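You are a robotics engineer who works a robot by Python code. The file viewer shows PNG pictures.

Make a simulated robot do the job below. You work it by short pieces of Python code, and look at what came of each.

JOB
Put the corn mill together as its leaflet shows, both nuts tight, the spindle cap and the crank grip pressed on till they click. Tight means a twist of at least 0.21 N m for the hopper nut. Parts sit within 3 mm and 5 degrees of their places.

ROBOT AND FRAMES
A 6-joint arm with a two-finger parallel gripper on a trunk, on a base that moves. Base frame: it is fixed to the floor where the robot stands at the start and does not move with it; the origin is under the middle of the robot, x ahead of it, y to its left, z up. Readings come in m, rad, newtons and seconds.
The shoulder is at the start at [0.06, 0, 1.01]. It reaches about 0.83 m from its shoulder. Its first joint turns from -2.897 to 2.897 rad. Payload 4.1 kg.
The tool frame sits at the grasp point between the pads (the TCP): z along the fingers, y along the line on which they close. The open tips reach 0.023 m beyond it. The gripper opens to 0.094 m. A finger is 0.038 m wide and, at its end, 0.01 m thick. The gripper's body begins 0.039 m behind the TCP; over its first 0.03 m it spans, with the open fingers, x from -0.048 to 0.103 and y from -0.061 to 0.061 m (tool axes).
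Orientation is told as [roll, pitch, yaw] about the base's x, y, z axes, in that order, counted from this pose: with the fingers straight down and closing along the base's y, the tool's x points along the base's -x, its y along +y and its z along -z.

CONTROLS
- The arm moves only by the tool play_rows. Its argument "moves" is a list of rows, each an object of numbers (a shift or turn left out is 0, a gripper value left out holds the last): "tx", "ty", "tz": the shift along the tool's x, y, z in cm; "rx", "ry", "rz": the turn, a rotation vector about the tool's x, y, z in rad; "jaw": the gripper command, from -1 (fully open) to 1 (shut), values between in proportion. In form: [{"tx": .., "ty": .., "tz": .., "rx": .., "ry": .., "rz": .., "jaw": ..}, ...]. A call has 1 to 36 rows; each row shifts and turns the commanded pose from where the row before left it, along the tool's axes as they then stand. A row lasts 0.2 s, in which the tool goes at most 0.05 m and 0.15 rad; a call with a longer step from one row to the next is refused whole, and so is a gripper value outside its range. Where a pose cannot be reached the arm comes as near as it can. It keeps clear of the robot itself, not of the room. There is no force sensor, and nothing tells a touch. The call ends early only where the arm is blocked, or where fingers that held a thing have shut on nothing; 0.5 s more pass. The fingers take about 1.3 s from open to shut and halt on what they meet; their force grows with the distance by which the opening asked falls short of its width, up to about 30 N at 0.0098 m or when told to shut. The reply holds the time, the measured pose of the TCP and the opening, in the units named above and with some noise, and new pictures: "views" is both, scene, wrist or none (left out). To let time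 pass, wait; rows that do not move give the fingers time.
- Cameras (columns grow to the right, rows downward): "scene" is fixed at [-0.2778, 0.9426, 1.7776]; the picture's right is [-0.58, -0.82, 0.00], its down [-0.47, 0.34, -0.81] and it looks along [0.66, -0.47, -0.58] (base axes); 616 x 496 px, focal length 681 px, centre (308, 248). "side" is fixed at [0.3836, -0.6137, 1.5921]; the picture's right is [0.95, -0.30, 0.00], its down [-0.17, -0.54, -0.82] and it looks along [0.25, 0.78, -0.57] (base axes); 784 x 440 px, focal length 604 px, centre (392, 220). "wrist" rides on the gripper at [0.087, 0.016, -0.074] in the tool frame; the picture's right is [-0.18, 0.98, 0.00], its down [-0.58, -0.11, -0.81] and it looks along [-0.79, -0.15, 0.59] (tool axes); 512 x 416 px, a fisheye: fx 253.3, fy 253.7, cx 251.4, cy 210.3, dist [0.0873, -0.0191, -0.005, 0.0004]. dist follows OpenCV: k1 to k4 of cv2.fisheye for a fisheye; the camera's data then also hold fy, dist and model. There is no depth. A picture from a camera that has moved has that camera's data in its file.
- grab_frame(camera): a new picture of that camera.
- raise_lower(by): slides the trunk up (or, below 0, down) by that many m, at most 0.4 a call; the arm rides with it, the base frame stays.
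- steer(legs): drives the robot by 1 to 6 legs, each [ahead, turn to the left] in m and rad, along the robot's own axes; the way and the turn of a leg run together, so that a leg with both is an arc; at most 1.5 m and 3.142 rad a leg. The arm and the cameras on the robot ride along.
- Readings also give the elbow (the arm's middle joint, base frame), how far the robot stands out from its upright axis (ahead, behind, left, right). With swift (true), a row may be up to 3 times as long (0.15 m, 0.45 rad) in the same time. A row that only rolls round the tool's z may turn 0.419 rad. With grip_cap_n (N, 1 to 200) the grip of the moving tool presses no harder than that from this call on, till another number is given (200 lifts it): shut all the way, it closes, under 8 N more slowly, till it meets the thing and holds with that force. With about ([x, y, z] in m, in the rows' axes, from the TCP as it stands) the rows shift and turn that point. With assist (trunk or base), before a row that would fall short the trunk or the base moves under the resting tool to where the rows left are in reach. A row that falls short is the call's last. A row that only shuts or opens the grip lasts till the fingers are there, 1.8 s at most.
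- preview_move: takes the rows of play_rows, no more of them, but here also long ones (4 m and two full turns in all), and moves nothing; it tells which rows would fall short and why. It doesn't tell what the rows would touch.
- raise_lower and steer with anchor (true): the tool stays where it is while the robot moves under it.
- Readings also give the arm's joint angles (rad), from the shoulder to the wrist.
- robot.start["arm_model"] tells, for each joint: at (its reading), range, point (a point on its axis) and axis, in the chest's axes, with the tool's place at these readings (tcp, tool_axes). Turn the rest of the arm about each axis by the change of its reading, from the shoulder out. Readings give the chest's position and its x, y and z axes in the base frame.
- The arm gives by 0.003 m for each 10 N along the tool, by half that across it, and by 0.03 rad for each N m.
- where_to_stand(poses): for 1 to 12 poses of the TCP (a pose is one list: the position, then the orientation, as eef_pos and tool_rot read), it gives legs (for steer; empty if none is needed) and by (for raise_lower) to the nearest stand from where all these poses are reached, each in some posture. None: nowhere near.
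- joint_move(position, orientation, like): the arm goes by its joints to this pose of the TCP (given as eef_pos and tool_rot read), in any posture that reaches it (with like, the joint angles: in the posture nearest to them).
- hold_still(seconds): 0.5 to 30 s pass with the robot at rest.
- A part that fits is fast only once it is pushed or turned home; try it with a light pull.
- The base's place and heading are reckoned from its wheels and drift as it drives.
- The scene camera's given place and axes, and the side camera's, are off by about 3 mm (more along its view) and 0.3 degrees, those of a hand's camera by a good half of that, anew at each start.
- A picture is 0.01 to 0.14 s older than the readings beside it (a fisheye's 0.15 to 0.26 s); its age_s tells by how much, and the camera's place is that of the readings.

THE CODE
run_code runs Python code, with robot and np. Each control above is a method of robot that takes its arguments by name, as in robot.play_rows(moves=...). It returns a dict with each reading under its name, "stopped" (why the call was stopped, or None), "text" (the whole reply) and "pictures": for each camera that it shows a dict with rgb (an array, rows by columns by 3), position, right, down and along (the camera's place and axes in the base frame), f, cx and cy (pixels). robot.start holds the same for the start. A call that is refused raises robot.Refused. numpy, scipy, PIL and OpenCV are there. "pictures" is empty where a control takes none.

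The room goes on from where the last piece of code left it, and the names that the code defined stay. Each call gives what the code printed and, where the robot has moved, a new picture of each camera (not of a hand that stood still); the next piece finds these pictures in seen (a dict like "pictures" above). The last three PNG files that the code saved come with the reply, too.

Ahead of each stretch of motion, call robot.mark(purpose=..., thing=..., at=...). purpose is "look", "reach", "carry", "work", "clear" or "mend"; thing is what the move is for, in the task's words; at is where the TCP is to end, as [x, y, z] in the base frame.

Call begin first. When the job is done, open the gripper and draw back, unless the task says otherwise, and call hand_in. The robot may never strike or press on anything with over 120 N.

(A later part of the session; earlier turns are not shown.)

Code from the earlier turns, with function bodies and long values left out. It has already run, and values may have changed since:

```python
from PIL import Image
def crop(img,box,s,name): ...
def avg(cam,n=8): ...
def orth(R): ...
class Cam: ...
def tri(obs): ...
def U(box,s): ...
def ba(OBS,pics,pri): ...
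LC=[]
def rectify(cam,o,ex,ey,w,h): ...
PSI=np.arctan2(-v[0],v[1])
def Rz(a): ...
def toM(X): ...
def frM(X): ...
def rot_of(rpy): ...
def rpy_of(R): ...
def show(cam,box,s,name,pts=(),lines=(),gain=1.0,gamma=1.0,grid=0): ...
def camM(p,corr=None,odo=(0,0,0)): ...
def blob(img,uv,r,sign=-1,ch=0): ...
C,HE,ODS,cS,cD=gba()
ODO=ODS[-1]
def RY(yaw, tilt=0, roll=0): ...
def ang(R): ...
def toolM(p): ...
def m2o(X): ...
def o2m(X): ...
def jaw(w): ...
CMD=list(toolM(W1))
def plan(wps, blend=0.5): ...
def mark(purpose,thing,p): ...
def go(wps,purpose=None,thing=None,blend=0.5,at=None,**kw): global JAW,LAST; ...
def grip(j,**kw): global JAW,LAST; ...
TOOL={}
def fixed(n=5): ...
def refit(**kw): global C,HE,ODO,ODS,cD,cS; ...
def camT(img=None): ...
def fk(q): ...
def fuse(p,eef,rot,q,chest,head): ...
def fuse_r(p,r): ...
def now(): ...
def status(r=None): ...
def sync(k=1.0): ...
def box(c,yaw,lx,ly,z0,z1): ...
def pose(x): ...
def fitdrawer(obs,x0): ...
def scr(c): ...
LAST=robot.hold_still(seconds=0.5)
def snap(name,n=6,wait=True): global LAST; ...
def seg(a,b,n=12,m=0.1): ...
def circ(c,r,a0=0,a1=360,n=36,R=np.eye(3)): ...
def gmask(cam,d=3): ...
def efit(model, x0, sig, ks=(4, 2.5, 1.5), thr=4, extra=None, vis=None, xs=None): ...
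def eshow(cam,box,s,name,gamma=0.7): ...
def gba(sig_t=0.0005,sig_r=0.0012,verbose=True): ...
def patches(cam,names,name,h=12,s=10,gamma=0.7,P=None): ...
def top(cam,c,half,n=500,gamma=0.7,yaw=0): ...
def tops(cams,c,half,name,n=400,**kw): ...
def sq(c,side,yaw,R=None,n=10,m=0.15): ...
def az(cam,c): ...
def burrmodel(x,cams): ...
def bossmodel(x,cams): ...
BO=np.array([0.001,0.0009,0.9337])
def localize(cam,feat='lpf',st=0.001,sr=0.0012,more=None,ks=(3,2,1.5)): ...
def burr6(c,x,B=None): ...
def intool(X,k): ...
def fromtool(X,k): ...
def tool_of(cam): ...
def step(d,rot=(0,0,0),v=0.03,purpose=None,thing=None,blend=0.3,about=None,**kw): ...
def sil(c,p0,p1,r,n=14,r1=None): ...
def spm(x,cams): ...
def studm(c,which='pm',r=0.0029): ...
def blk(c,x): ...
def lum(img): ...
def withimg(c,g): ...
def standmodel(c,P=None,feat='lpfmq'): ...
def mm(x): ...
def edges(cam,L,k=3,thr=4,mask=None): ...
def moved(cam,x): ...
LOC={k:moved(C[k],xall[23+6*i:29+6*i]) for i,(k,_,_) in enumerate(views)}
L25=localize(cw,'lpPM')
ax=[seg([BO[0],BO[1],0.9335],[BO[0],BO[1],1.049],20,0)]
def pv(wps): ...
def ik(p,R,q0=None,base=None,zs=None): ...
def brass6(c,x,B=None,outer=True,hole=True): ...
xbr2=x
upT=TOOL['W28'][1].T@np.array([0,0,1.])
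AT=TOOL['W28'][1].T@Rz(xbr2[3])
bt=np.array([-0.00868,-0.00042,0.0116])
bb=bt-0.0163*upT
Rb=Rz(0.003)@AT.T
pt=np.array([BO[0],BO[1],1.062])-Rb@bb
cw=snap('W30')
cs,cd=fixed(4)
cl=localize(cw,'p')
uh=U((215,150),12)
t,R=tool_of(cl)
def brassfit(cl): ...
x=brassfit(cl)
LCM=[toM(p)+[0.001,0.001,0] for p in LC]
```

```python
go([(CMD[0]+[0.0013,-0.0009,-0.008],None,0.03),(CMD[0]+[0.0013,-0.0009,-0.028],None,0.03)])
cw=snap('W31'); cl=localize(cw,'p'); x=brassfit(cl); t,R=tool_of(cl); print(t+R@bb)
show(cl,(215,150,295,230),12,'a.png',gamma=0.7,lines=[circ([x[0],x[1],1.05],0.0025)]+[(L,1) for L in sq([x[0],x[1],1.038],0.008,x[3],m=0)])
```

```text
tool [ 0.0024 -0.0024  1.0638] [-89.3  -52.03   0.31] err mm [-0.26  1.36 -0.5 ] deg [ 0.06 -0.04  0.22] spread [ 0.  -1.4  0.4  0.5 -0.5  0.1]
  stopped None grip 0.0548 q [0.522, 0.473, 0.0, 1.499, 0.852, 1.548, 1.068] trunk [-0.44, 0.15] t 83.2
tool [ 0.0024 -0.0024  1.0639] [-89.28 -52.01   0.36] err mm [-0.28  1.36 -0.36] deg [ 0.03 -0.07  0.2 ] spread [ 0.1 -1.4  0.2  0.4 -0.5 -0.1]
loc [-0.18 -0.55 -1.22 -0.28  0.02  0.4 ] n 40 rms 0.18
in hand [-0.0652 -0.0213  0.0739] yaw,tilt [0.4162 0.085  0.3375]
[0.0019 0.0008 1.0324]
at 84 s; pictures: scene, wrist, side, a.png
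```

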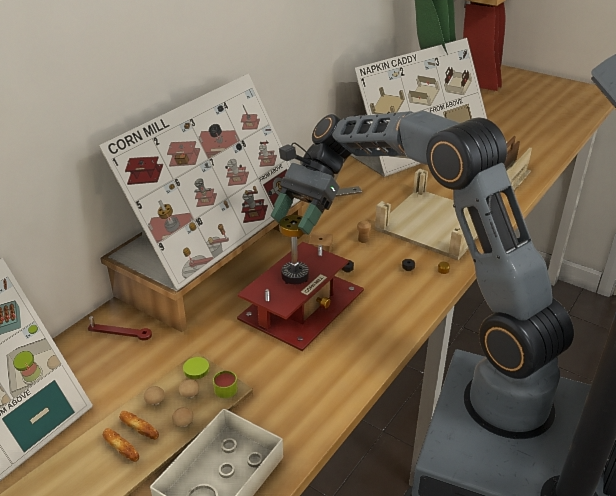

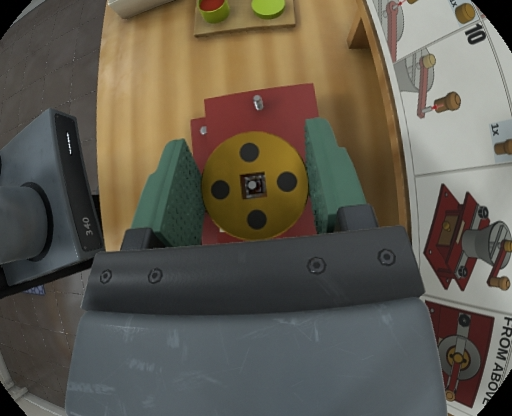

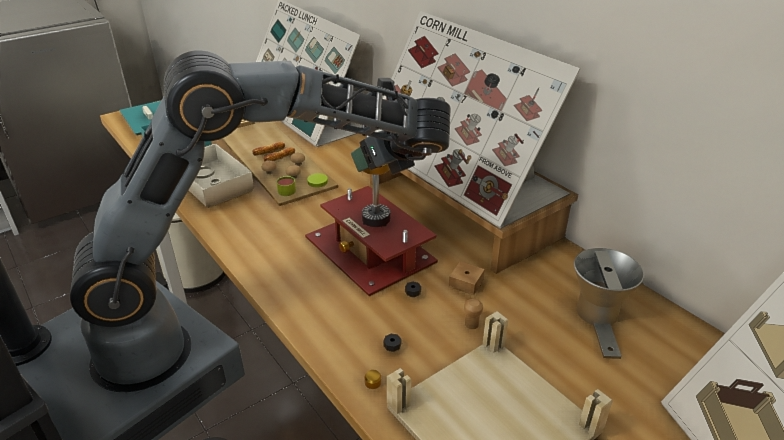

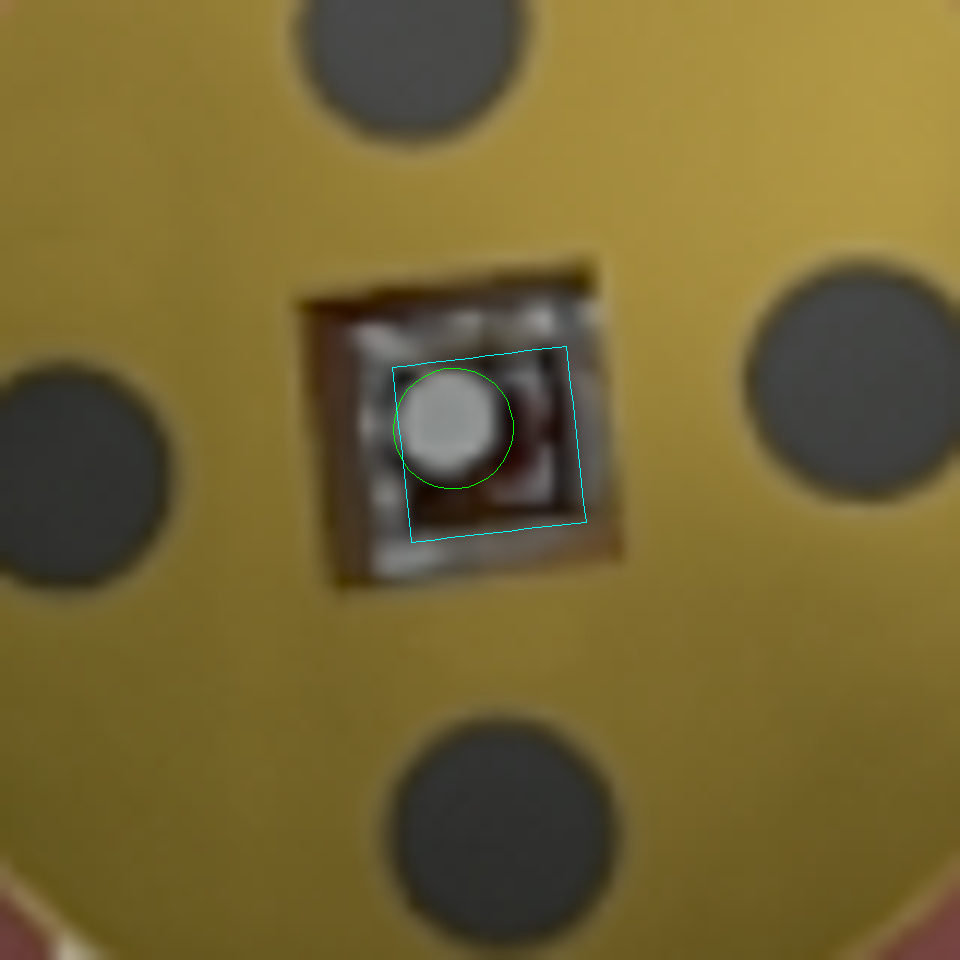

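```python
step([-0.0003,0.0003,-0.0065],v=0.012)
cw=snap('W32'); cl=localize(cw,'p'); x=brassfit(cl); t,R=tool_of(cl); print(t+R@bb)
show(cl,(215,150,295,230),10,'a.png',gamma=0.7,lines=[circ([x[0],x[1],1.05],0.0025)]+[(L,1) for L in sq([x[0],x[1],1.038],0.008,x[3],m=0)])
```

```text
tool [ 0.0012 -0.0029  1.0573] [-89.33 -52.03   0.31] err mm [-1.2   0.56 -0.46] deg [ 0.06 -0.04  0.19] spread [-0.4 -1.1  0.1 -0.5  0.6 -0.4]
  stopped None grip 0.0548 q [0.522, 0.475, 0.0, 1.517, 0.852, 1.536, 1.054] trunk [-0.44, 0.15] t 85.2
tool [ 0.0011 -0.003   1.0574] [-89.33 -52.03   0.31] err mm [-1.28  0.5  -0.39] deg [ 0.06 -0.04  0.19] spread [-0.3 -1.1  0.1 -0.4  0.7 -0.5]
loc [-0.13  0.13 -0.75 -0.01 -0.01  0.19] n 42 rms 0.21
in hand [-0.0787 -0.021   0.0914] yaw,tilt [0.3938 0.124  0.3051]
[0.0006 0.001  1.0264]
at 86 s; pictures: scene, wrist, side, a.png
```

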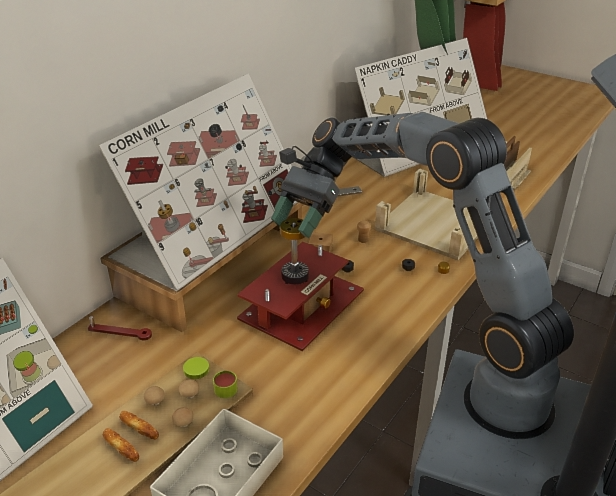

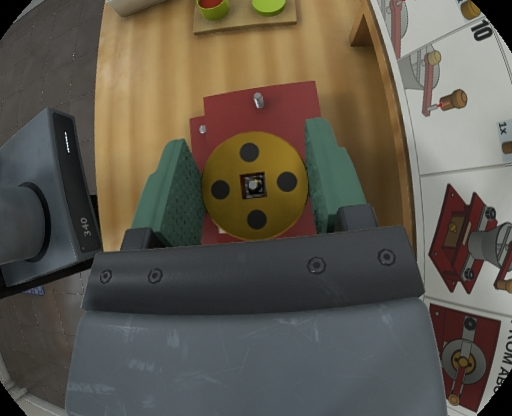

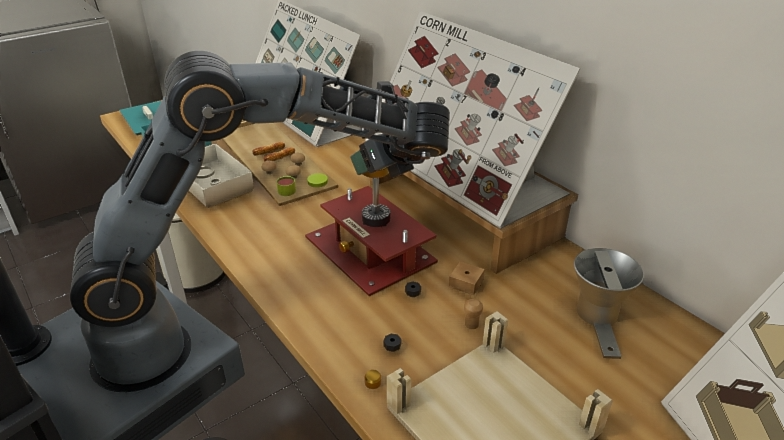

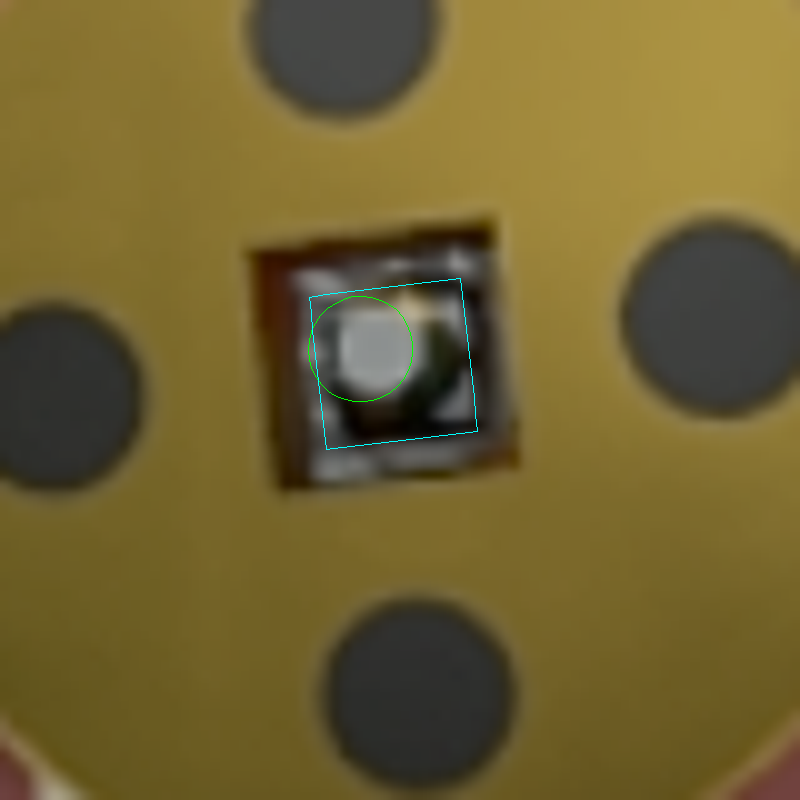

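```python
go([(CMD[0]+[0.0003,0,-0.008],None,0.02),(CMD[0]+[0.0002,0,-0.0705],None,0.05)])
cw=snap('W33'); cl=localize(cw,'pP'); x=brassfit(cl); t,R=tool_of(cl); print(t+R@bb); cs,cd=fixed(3)
show(cl,(180,130,300,230),9,'a.png',gamma=0.7,lines=[circ([x[0],x[1],1.05],0.0025)]+[(L,1) for L in sq([x[0],x[1],1.038],0.008,x[3],m=0)])
show(cs,(252,200,342,300),9,'c.png',gamma=0.7)
```

```text
tool [ 0.0015 -0.0038  0.987 ] [-89.39 -52.07   0.25] err mm [-1.05 -0.35 -0.33] deg [ 0.09 -0.    0.18] spread [ 0.7 -0.2 -1.3  0.1  0.7 -0.2]
  stopped None grip 0.0548 q [0.524, 0.567, 0.0, 1.595, 0.864, 1.426, 0.923] trunk [-0.44, 0.15] t 88.0
tool [ 0.0017 -0.004   0.9871] [-89.3  -52.02   0.32] err mm [-0.86 -0.5  -0.14] deg [ 0.05 -0.04  0.22] spread [ 0.7 -0.3 -1.4  0.6  0.8  0.2]
loc [-0.14  0.83 -1.12  0.1   0.31 -0.44] n 68 rms 0.27
in hand [-0.2148 -0.0619  0.1931] yaw,tilt [ 0.4341 -0.0284  0.5461]
[0.0012 0.0007 0.9557]
at 89 s; pictures: scene, wrist, side, a.png, c.png
```

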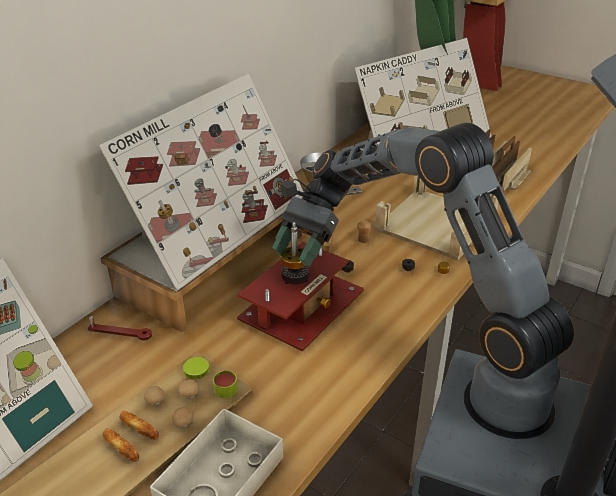

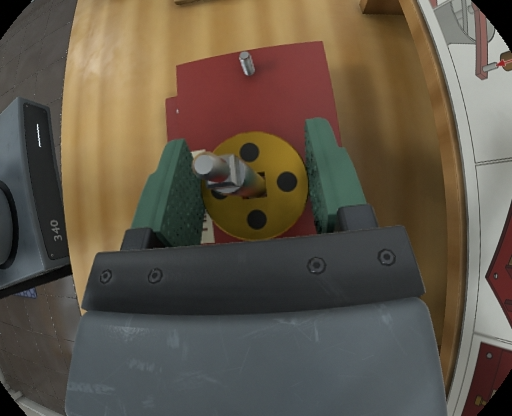

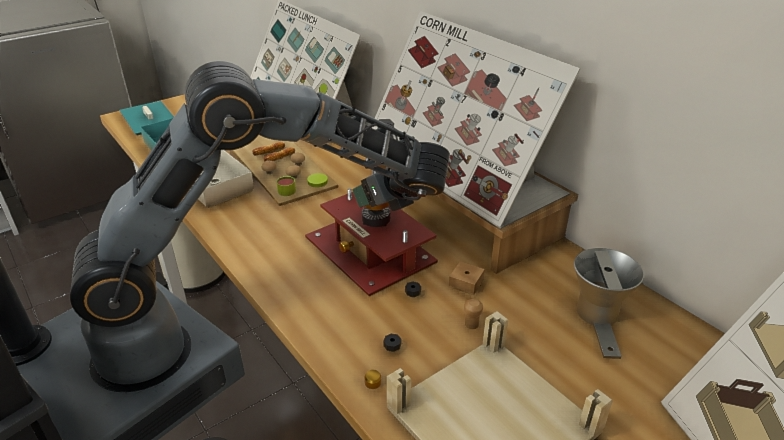

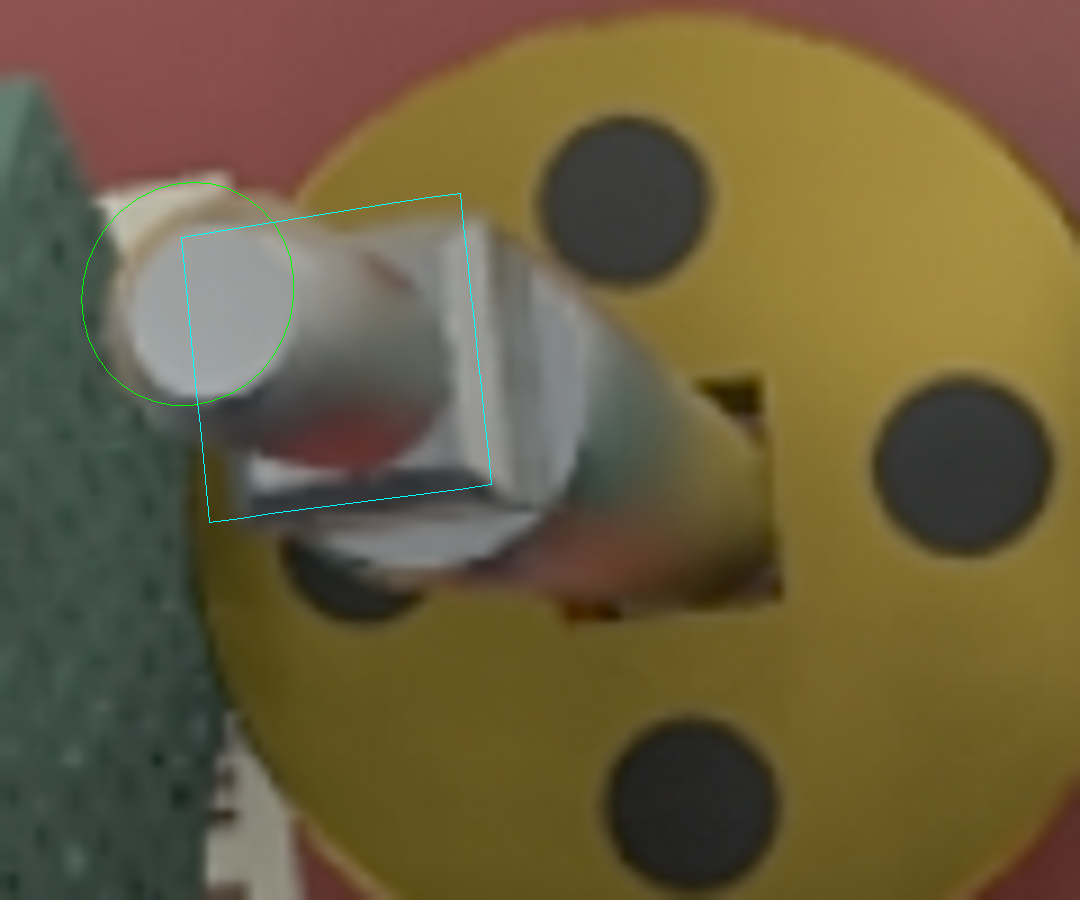

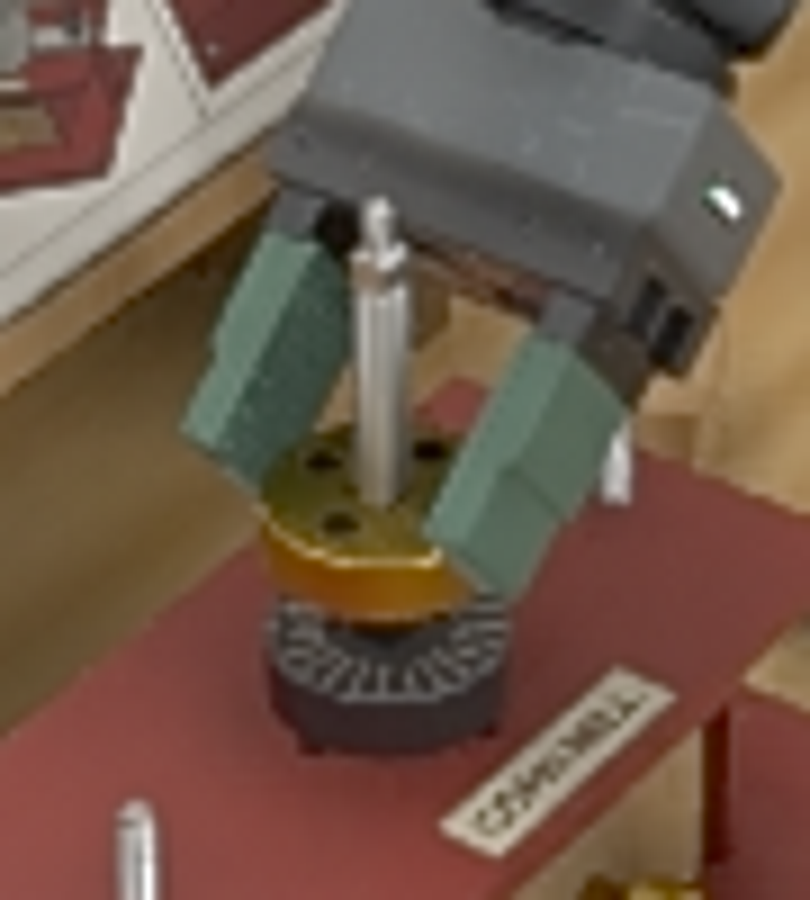

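```python
step([0,0,-0.006],v=0.015)
cw=snap('W34',4); cl=localize(cw,'pP'); t,R=tool_of(cl); zb=(t+R@bb)[2]; print(t+R@bb)
if zb<0.9508:
    step([0,0,0.9354-zb-0.0005],v=0.02)
    cw=snap('W35'); cl=localize(cw,'pP'); x=brassfit(cl); t,R=tool_of(cl); print(t+R@bb)
cs,cd=fixed(3); show(cs,(252,200,342,300),9,'c.png',gamma=0.7)
```

```text
tool [ 0.0023 -0.002   0.9819] [-89.24 -51.99   0.36] err mm [-0.25  1.48  0.61] deg [ 0.01 -0.07  0.24] spread [-0.6  0.2  0.2 -0.4  0.4 -0.1]
  stopped None grip 0.0548 q [0.52, 0.574, 0.0, 1.6, 0.866, 1.414, 0.915] trunk [-0.44, 0.15] t 89.5
tool [ 0.0023 -0.002   0.9818] [-89.25 -51.99   0.34] err mm [-0.33  1.53  0.54] deg [ 0.02 -0.06  0.25] spread [-0.7  0.2  0.2 -0.3  0.5 -0. ]
loc [-0.59  0.06 -1.42  0.13  0.26 -0.45] n 68 rms 0.27
[0.0013 0.0019 0.9501]
tool [ 0.0028 -0.0031  0.9661] [-89.28 -52.02   0.31] err mm [0.17 0.39 0.08] deg [ 0.04 -0.04  0.24] spread [-1.  -1.1 -0.6 -0.4 -0.   0.5]
  stopped None grip 0.0548 q [0.522, 0.6, 0.0, 1.607, 0.869, 1.393, 0.888] trunk [-0.44, 0.15] t 91.7
tool [ 0.0026 -0.0029  0.9662] [-89.29 -52.03   0.24] err mm [0.01 0.59 0.17] deg [0.05 0.01 0.3 ] spread [-0.9 -1.1 -0.7 -0.9 -0.3 -0.3]
loc [-0.54  0.64 -0.85  0.34  0.17 -0.45] n 69 rms 0.24
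in hand [-0.2782 -0.0582  0.2477] yaw,tilt [ 0.5411 -0.466   0.3108]
[0.0016 0.0016 0.9351]
at 92 s; pictures: scene, wrist, side, c.png
```

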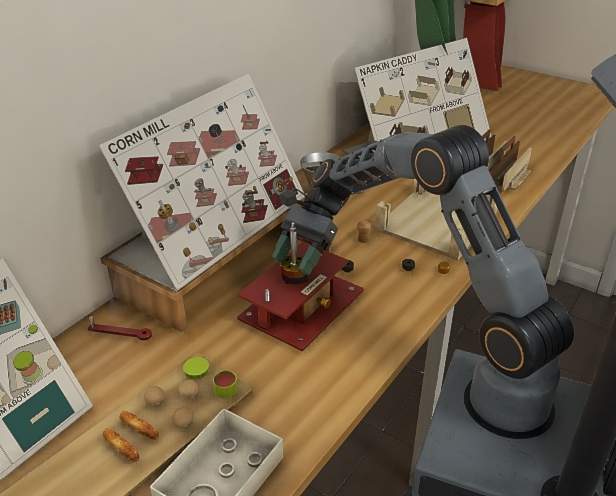

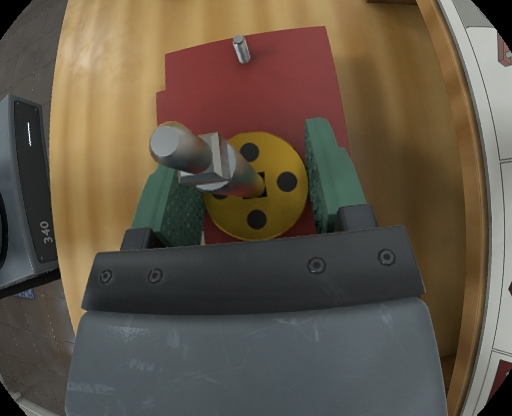

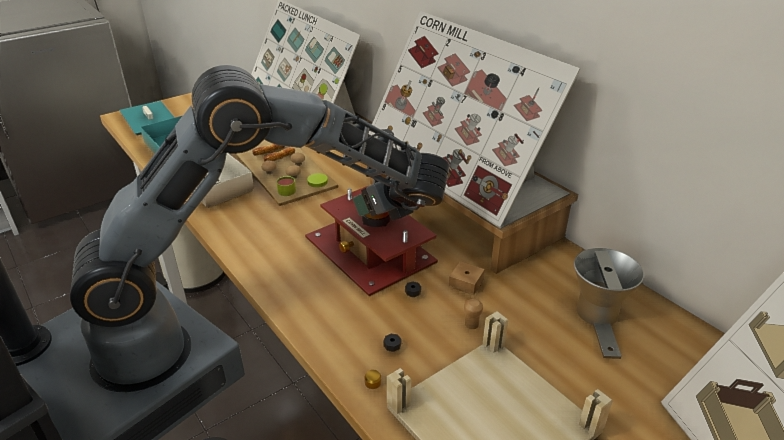

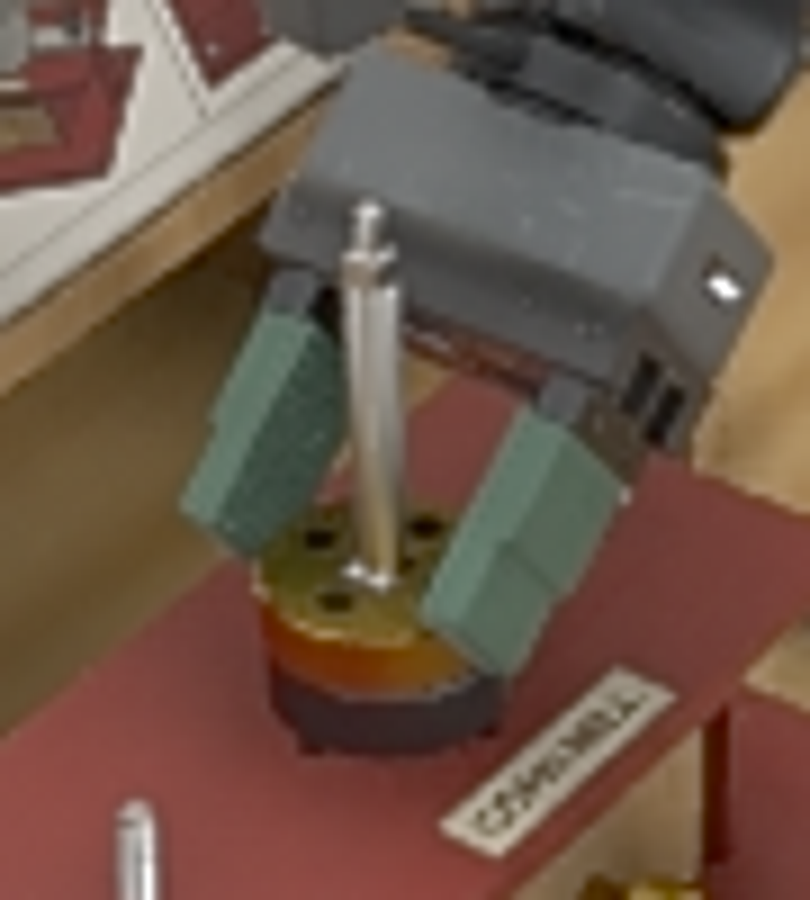

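```python
L35=cl
mark('clear','brass upper burr',CMD[0]+[0,-0.07,0.03]); grip(jaw(0.068))
cw=snap('W36'); L36=localize(cw,'pP'); x=brassfit(L36); print(x[:3])
print('tip',L36.onz(blob(cw.img,L36.proj([0.002,0.002,1.05]),25,1,2),1.05))
show(L36,(130,100,300,230),6.5,'a.png',gamma=0.7,lines=[circ([BO[0],BO[1],1.05],0.002)]+[(L,1) for L in sq([BO[0],BO[1],1.038],0.008,0,m=0)])
L22=localize(C['W22'],'lpHPM')
HP=np.array([0.0917,0.0044,0.011,0.105,0.005,0.035,0.045,0.054,0.1,0.0975,0.0066,0.011,0.051])
# hole y, hole r, foot half width, foot end, foot t, cyl r, cyl h, rim r, rim h, bridge z, bridge hole r, bridge half width, rim inner r
def hopmodel(c,t,R,H=None,parts='fhcrb'):
    H=HP if H is None else H; T=lambda *p:t+R@np.array(p,float); cl_=R.T@(c.t-t); a=np.degrees(np.arctan2(cl_[1],cl_[0])); o=[]; sx=np.sign(cl_[0])
    for s in (1,-1):
        if 'h' in parts: o.append(circ(T(0,s*H[0],H[4]),H[1],n=16,R=R))
        if 'f' in parts: o+=[seg(T(-sx*H[2],s*0.062,H[4]),T(-sx*H[2],s*H[3],H[4]),10),seg(T(sx*H[2],s*0.05,0),T(sx*H[2],s*H[3],0),10)]
        if 'f' in parts and s*cl_[1]<H[3]: o+=[seg(T(-H[2],s*H[3],H[4]),T(H[2],s*H[3],H[4]),6)]
    if 'c' in parts: o+=[circ(T(0,0,0),H[5],a-55,a+55,20,R),circ(T(0,0,H[6]),H[5],a-60,a+60,20,R)]+[L for _,L in sil(c,T(0,0,0.008),T(0,0,H[6]-0.003),H[5],8)]
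    if 'r' in parts: o+=[circ(T(0,0,H[8]),H[7],a+95,a+265,30,R),circ(T(0,0,H[8]),H[12],a-70,a+70,30,R)]
    if 'b' in parts: o+=[circ(T(0,0,H[9]),H[10],n=16,R=R),seg(T(sx*H[11],-0.035,H[9]),T(sx*H[11],0.035,H[9]),14),seg(T(-sx*H[11],-0.04,H[9]),T(-sx*H[11],0.04,H[9]),14)]
    return [(c,L) for L in o]
hc=[LOC['W18'],LOC['W20'],C['W21'],L22,L25,LOC['W13']]
def mm(x):
    o=[]
    for i,c in enumerate(hc): o+=hopmodel(moved(c,x[17+6*i:23+6*i]),x[:3],Rz(x[3]),x[4:17])
    return o+hopmodel(C['D'],x[:3],Rz(x[3]),x[4:17],'rb')
x=efit(mm,np.r_[0.1992,-0.388,0.85,np.radians(-39.8),HP,np.zeros(36)],[.002,.002,.001,.02,0.0002]+[.003]*12+([.0004]*3+[.001]*3)*6,ks=(4,2.5,1.5)); print(x[:17]*1000,np.degrees(x[3]),efit.info['rms']); print(efit.info['sd'][:17]*1000)
xh=x[:4].copy(); HP=x[4:17].copy(); eshow(C['W21'],None,0,'b.png'); eshow(C['W20'],None,0,'c.png')
```

```text
tool [ 0.0028 -0.0029  0.9665] [-89.23 -52.01   0.35] err mm [0.22 0.61 0.4 ] deg [ 0.04 -0.06  0.27] spread [-0.9 -1.1 -0.6 -0.5 -0.3  0.2]
  stopped None grip 0.0678 q [0.522, 0.6, 0.0, 1.607, 0.869, 1.393, 0.888] trunk [-0.44, 0.15] t 92.9
tool [ 0.0027 -0.0029  0.9663] [-89.24 -52.02   0.3 ] err mm [0.13 0.58 0.23] deg [ 0.04 -0.03  0.3 ] spread [-0.9 -1.  -0.6 -0.4 -0.2  0.3]
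loc [-0.56  0.66 -0.75  0.29  0.29 -0.38] n 64 rms 0.23
in hand [-0.8528 -0.2378  0.8252] yaw,tilt [ 0.5474 -0.2904  0.5719]
[0.0015 0.0017 0.9504]
tip [0.0043 0.0008 1.05  ]
loc [ 0.1  -0.06  0.08 -0.11 -0.62 -0.07] n 182 rms 0.22
[ 198.633  -388.3491  849.2171 -697.5071   91.7836    4.2528    7.752   107.4571    5.8683   34.8459   44.1971   54.7059  100.6243   97.7444    6.4694
   11.5412   53.2948] -39.96421543987923 0.2812356804965286
[0.1962 0.139  0.2318 1.2307 0.1081 0.0778 0.176  0.1551 0.1328 0.0692 0.1071 0.1844 0.1585 0.1205 0.0921 0.1055 0.163 ]
at 93 s; pictures: scene, wrist, side, a.png, b.png, c.png
```

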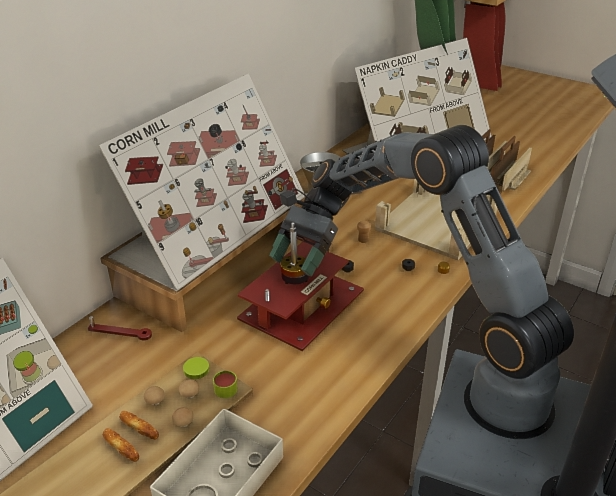

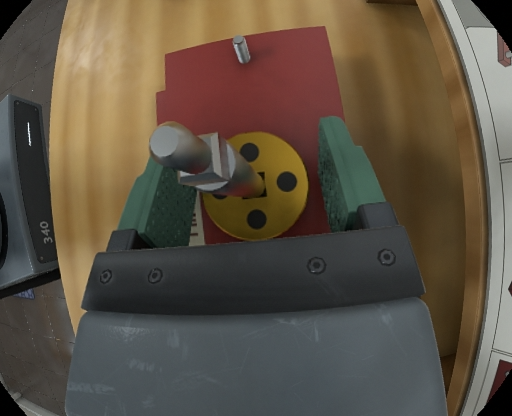

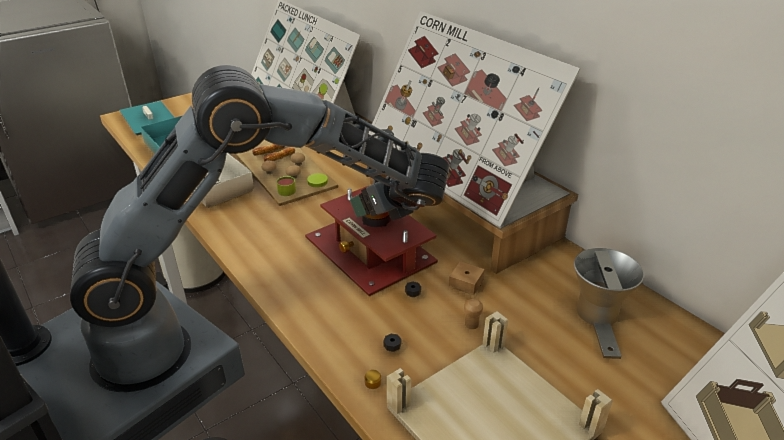

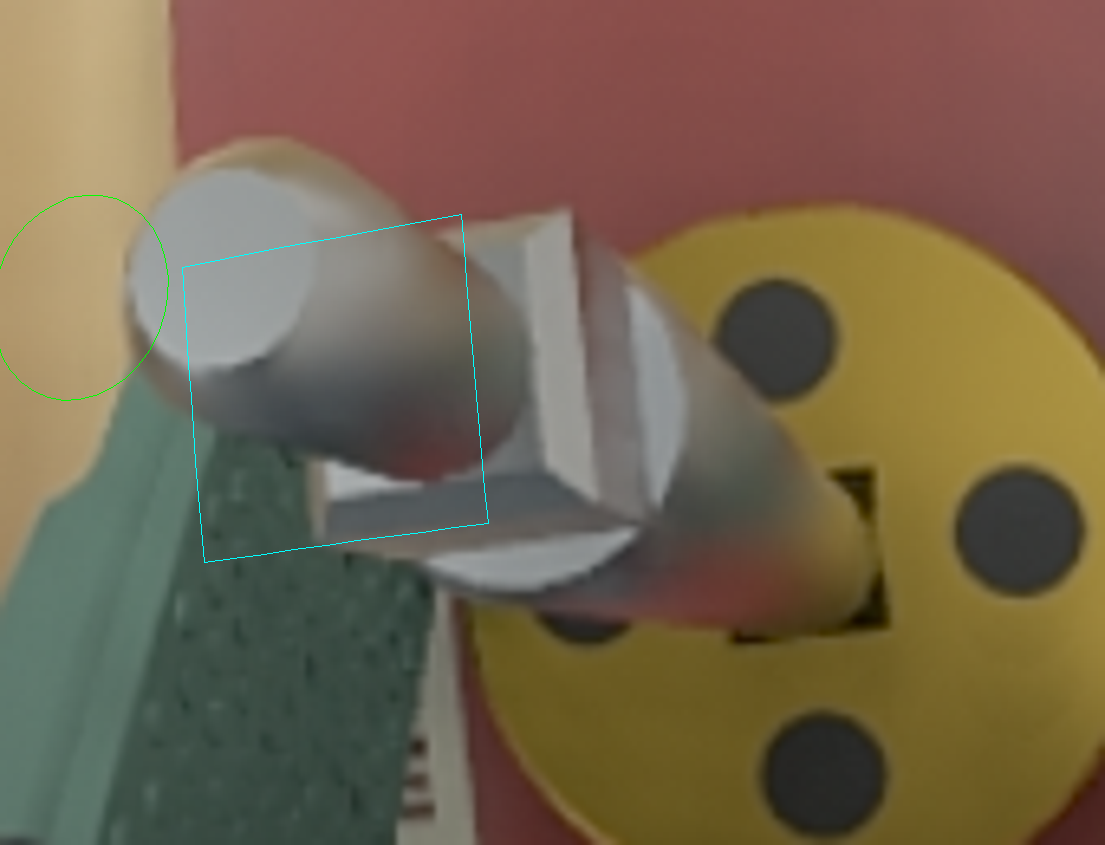

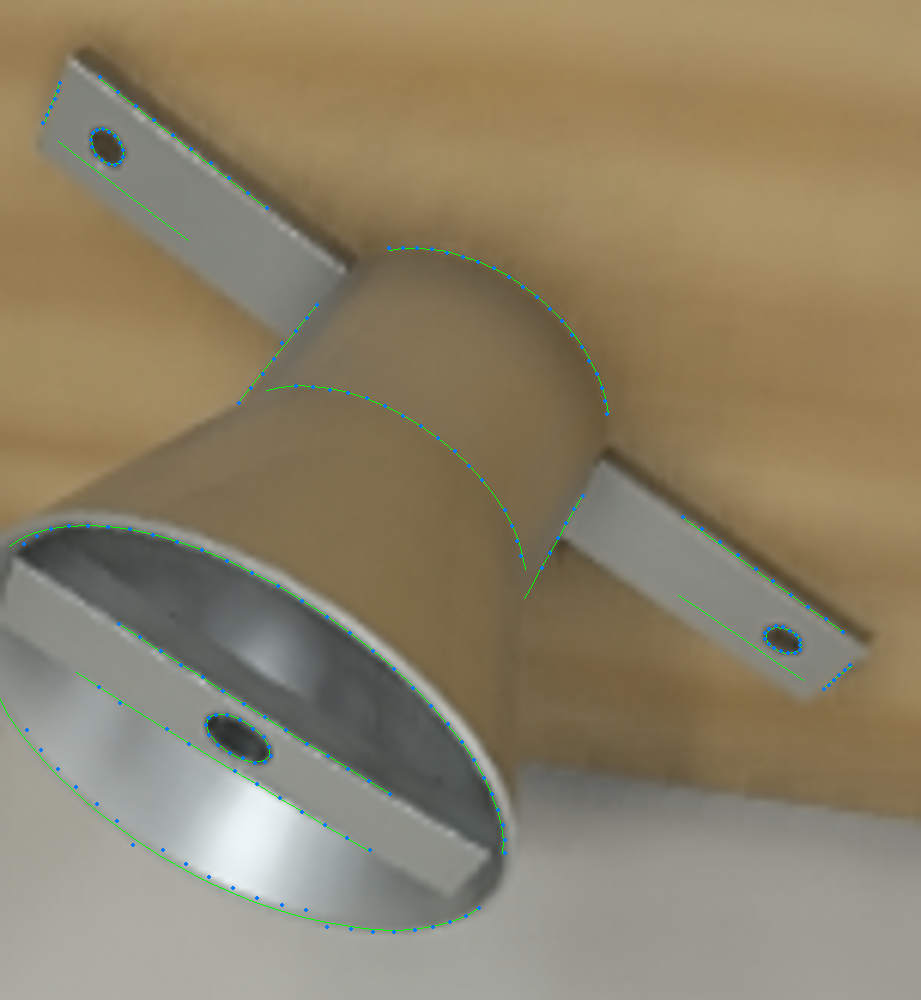

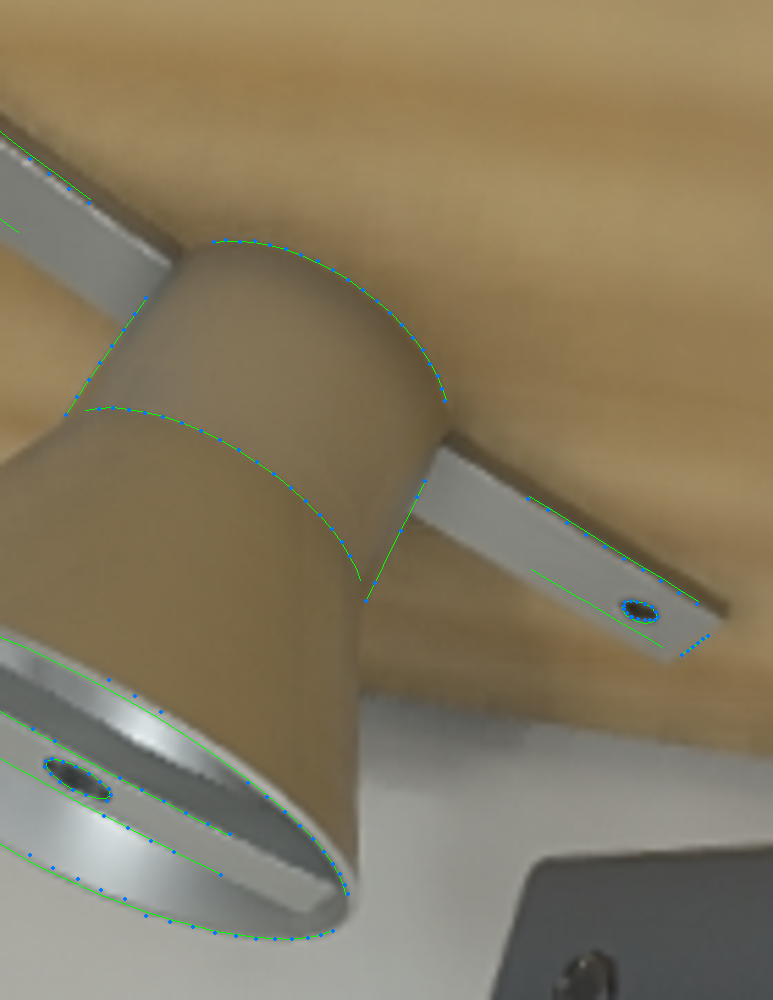

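```python
def tipfit(cl,guess,z=1.0497):
    x=efit(lambda x:[(cl,circ([x[0],x[1],z],x[2],n=30))],[guess[0],guess[1],0.002],[.002,.002,.0002],ks=(6,3,2)); return x
mark('work','brass upper burr',CMD[0]); grip(1)
step([-0.0008,-0.0002,0],v=0.005)
cw=snap('W37',4); cl=localize(cw,'pP'); x=brassfit(cl); print(x[:3])
show(cl,(110,100,300,230),6,'a.png',gamma=0.7,lines=[circ([BO[0],BO[1],1.05],0.002)]+[(L,1) for L in sq([BO[0],BO[1],1.038],0.008,0,m=0)])
```

```text
tool [ 0.0027 -0.0029  0.966 ] [-89.28 -52.03   0.23] err mm [ 0.11  0.58 -0.09] deg [0.06 0.01 0.3 ] spread [-0.9 -1.  -0.7 -0.5 -0.2 -0.5]
  stopped None grip 0.055 q [0.522, 0.602, 0.0, 1.607, 0.869, 1.393, 0.888] trunk [-0.44, 0.15] t 94.7
tool [ 0.0007 -0.0027  0.9665] [-89.34 -52.05   0.18] err mm [-1.13  0.96  0.4 ] deg [0.07 0.04 0.28] spread [ 0.2 -1.3 -0.6  1.3  0.4 -0.6]
  stopped None grip 0.055 q [0.522, 0.599, 0.0, 1.611, 0.869, 1.393, 0.888] trunk [-0.44, 0.15] t 95.9
tool [ 0.0007 -0.0026  0.9666] [-89.33 -52.04   0.19] err mm [-1.07  1.1   0.56] deg [0.07 0.04 0.29] spread [ 0.2 -1.3 -0.5  1.3  0.2 -0.8]
loc [ 0.67  0.29 -0.94  0.2  -0.12 -0.44] n 70 rms 0.24
in hand [-0.4332 -0.0642  0.4246] yaw,tilt [ 0.5196 -0.4457  0.2457]
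[0.0009 0.0016 0.9511]
at 96 s; pictures: scene, wrist, side, a.png
```

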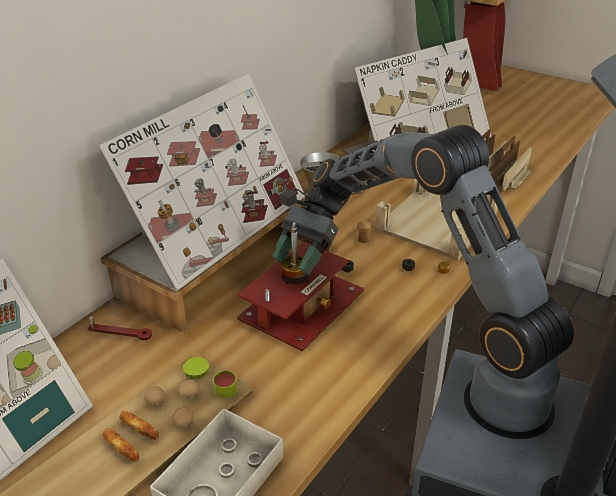

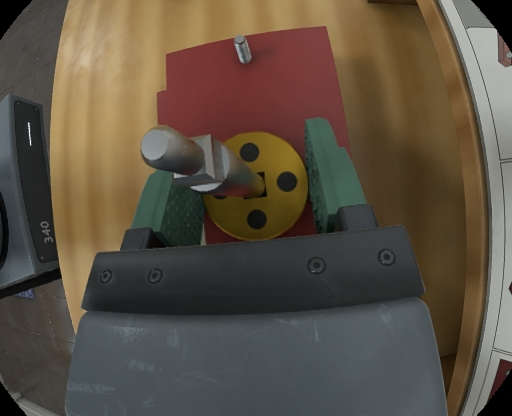

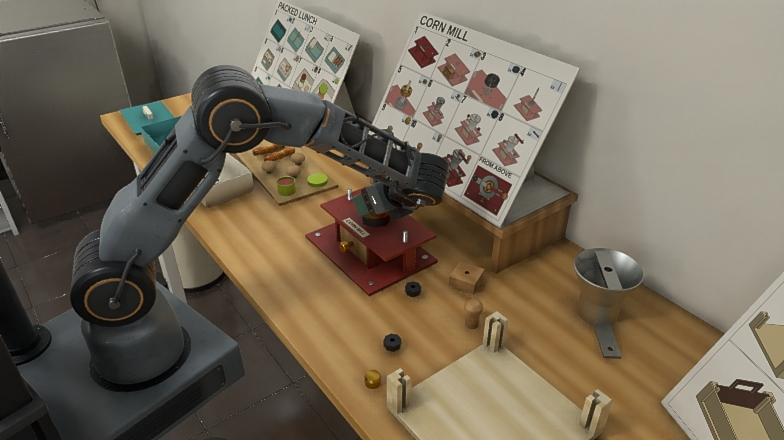

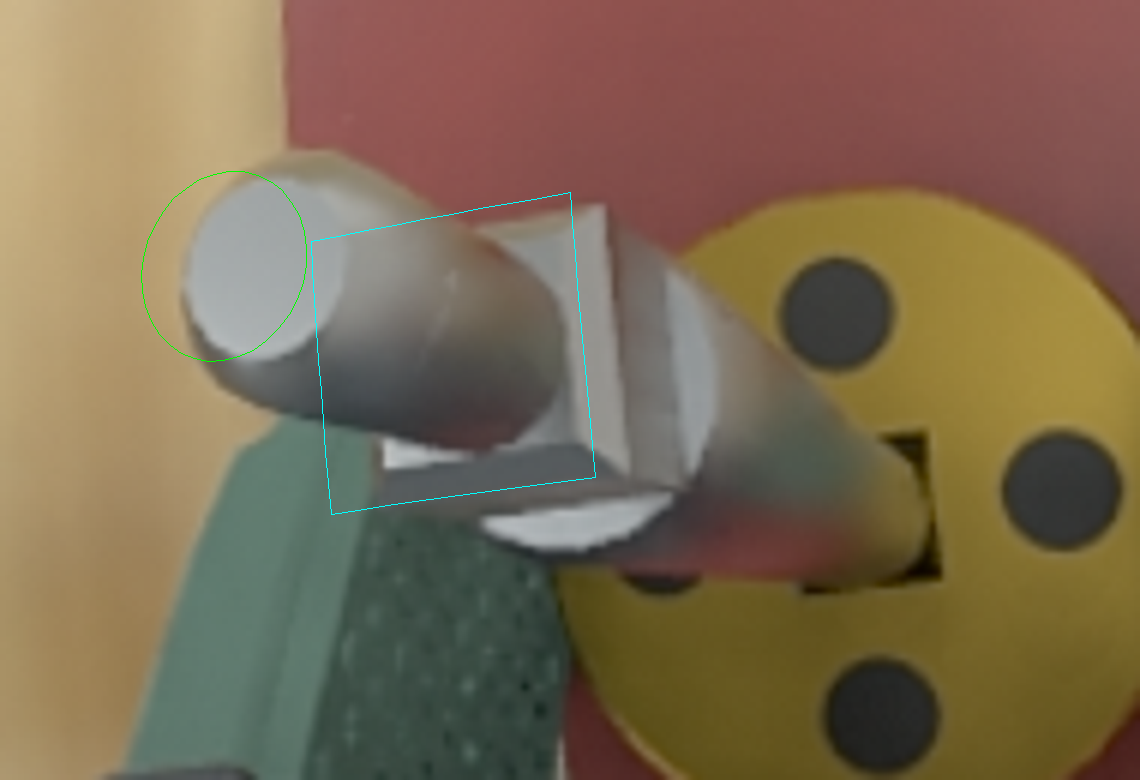

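```python
def basepose():
    ax_=np.array(LAST['chest axes']); return o2m(LAST['chest position']),np.degrees(np.arctan2(ax_[0,1],ax_[0,0])-PSI+ODO[2])
print(basepose())
yh=np.degrees(xh[3]); TL=17.8
Rh=RY(yh+90,0,-TL); print(Rh[:,2])
gh=np.array([-0.0521,0,0.096]); ph=xh[:3]+Rz(xh[3])@gh; print(ph)
print(ik(ph,Rh,[0.5,0.8,0,0.9,0,1.2,-1.4],base=(-0.472,0.005,0)),ik(ph-0.05*Rh[:,2],Rh,[0.5,0.8,0,0.9,0,1.2,-1.4],base=(-0.472,0.005,0)),ik(ph+[0,0,0.04],Rh,[0.5,0.8,0,0.9,0,1.2,-1.4],base=(-0.472,0.005,0)))
mark('clear','brass upper burr',[0.0,-0.08,1.0]); grip(jaw(0.068))
go([(CMD[0]+[0,-0.02,0.004],None,0.06),(CMD[0]+[0,-0.075,0.03],None,0.15),([0.02,-0.16,1.05],RY(-60,-30),0.18,jaw(0.026)),([0.05,-0.2,1.05],RY(40,0,-12),0.18)],'reach','hopper',at=ph)
cw=snap('W38'); cs,cd=fixed(5); cs38,cd38=cs,cd
show(cd,(355,145,400,230),12,'b.png',gamma=0.7,lines=ax); show(cs,(272,212,317,290),12,'c.png',gamma=0.7,lines=ax)
```

```text
(array([-0.5316, -0.0084,  1.0095]), np.float64(12.758487685378302))
[ 0.2343 -0.1964 -0.9521]
[ 0.1587 -0.3549  0.9452]
(array([ 0.55,  1.01,  0.  ,  0.76, -0.05,  1.07, -1.41]), 0.0) (array([ 0.55,  0.9 ,  0.  ,  0.81, -0.05,  1.12, -1.41]), 0.0) (array([ 0.55,  1.  ,  0.  ,  0.66, -0.05,  1.18, -1.41]), 0.0)
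tool [ 0.0018 -0.0025  0.9683] [-89.26 -51.98   0.28] err mm [-0.01  1.2   2.2 ] deg [ 0.01 -0.02  0.29] spread [-1.  -1.9 -0.8 -0.  -0.5 -0.9]
  stopped None grip 0.0679 q [0.522, 0.597, 0.0, 1.609, 0.869, 1.395, 0.89] trunk [-0.44, 0.15] t 97.6
tool [ 0.0492 -0.1998  1.0504] [ 40.14   0.16 -12.09] err mm [-0.76  0.24  0.44] deg [ 0.03 -0.18  0.14] spread [-2.2  1.5  0.1 -0.5 -0.2 -0.3]
  stopped None grip 0.0258 q [0.564, 0.541, 0.0, 1.241, -0.112, 1.178, -1.007] trunk [-0.44, 0.15] t 102.7
tool [ 0.0496 -0.1996  1.0507] [ 40.05   0.17 -12.13] err mm [-0.4   0.44  0.7 ] deg [ 0.01 -0.21  0.05] spread [-2.3  1.5  0.1 -0.1  0.6  0.4]
at 103 s; pictures: scene, wrist, side, b.png, c.png
```

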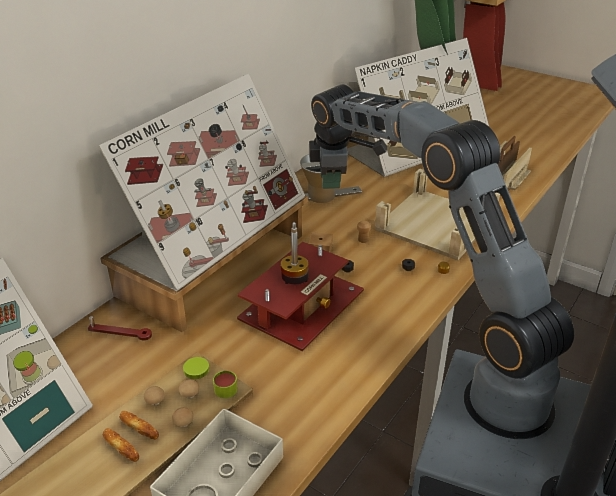

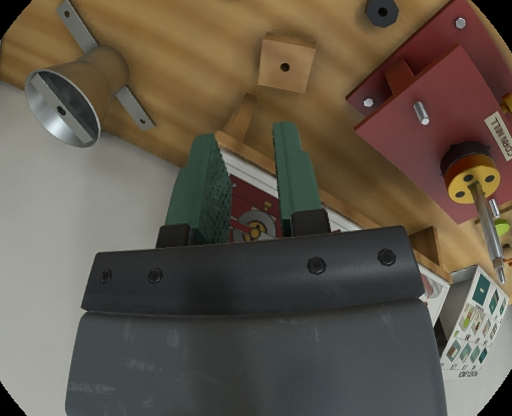

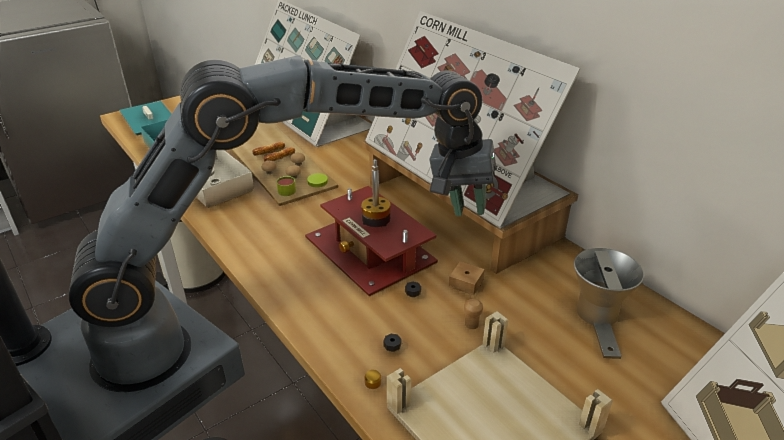

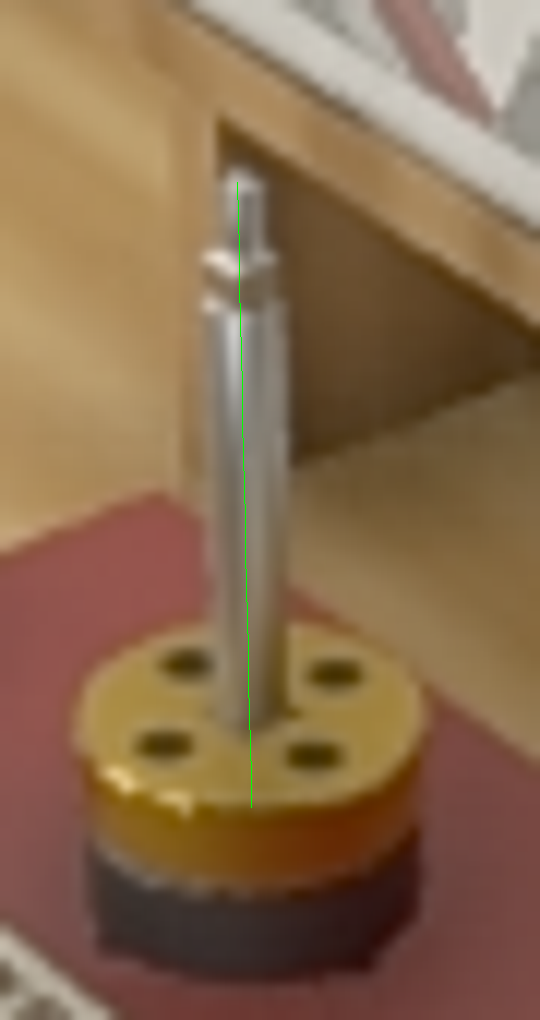

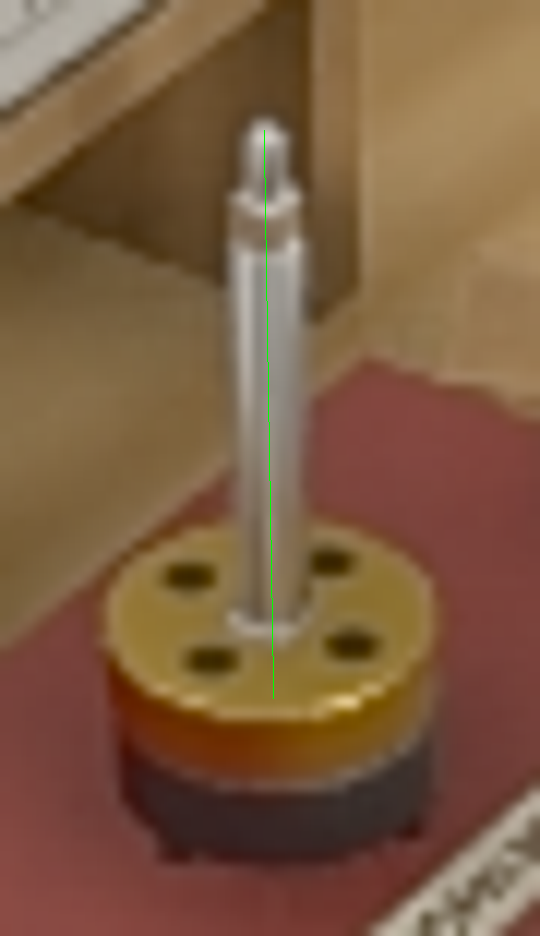

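```python
print('trunk corners',cd.onz(np.array([[238,342.],[165,282]]),0.843),cs.onz(np.array([[456,351.],[415,470]]),0.843))
print('edge',C['W33'].onz(np.array([[70,20.],[63,140],[66,220]]),0.849),C['W28'].onz(np.array([[151,10.],[144,110],[144,180]]),0.849))
L38=localize(cw,'lpuM'); show(L38,(440,140,512,300),7,'a.png',gamma=0.7,lines=ax)
show(C['W30'],(0,90,140,330),5,'b.png',gamma=0.5)
```

```text
trunk corners [[-0.3349 -0.0647  0.843 ]
 [-0.378   0.1619  0.843 ]] [[-0.3382 -0.0642  0.843 ]
 [-0.4017  0.2263  0.843 ]]
edge [[-0.2776  0.3153  0.849 ]
 [-0.2646  0.1051  0.849 ]
 [-0.2663 -0.0029  0.849 ]] [[-0.2708  0.3845  0.849 ]
 [-0.2698  0.3005  0.849 ]
 [-0.2697  0.2538  0.849 ]]
loc [-0.87  0.76 -0.9   2.12  0.15 -0.28] n 159 rms 0.23
at 103 s; pictures: a.png, b.png
```

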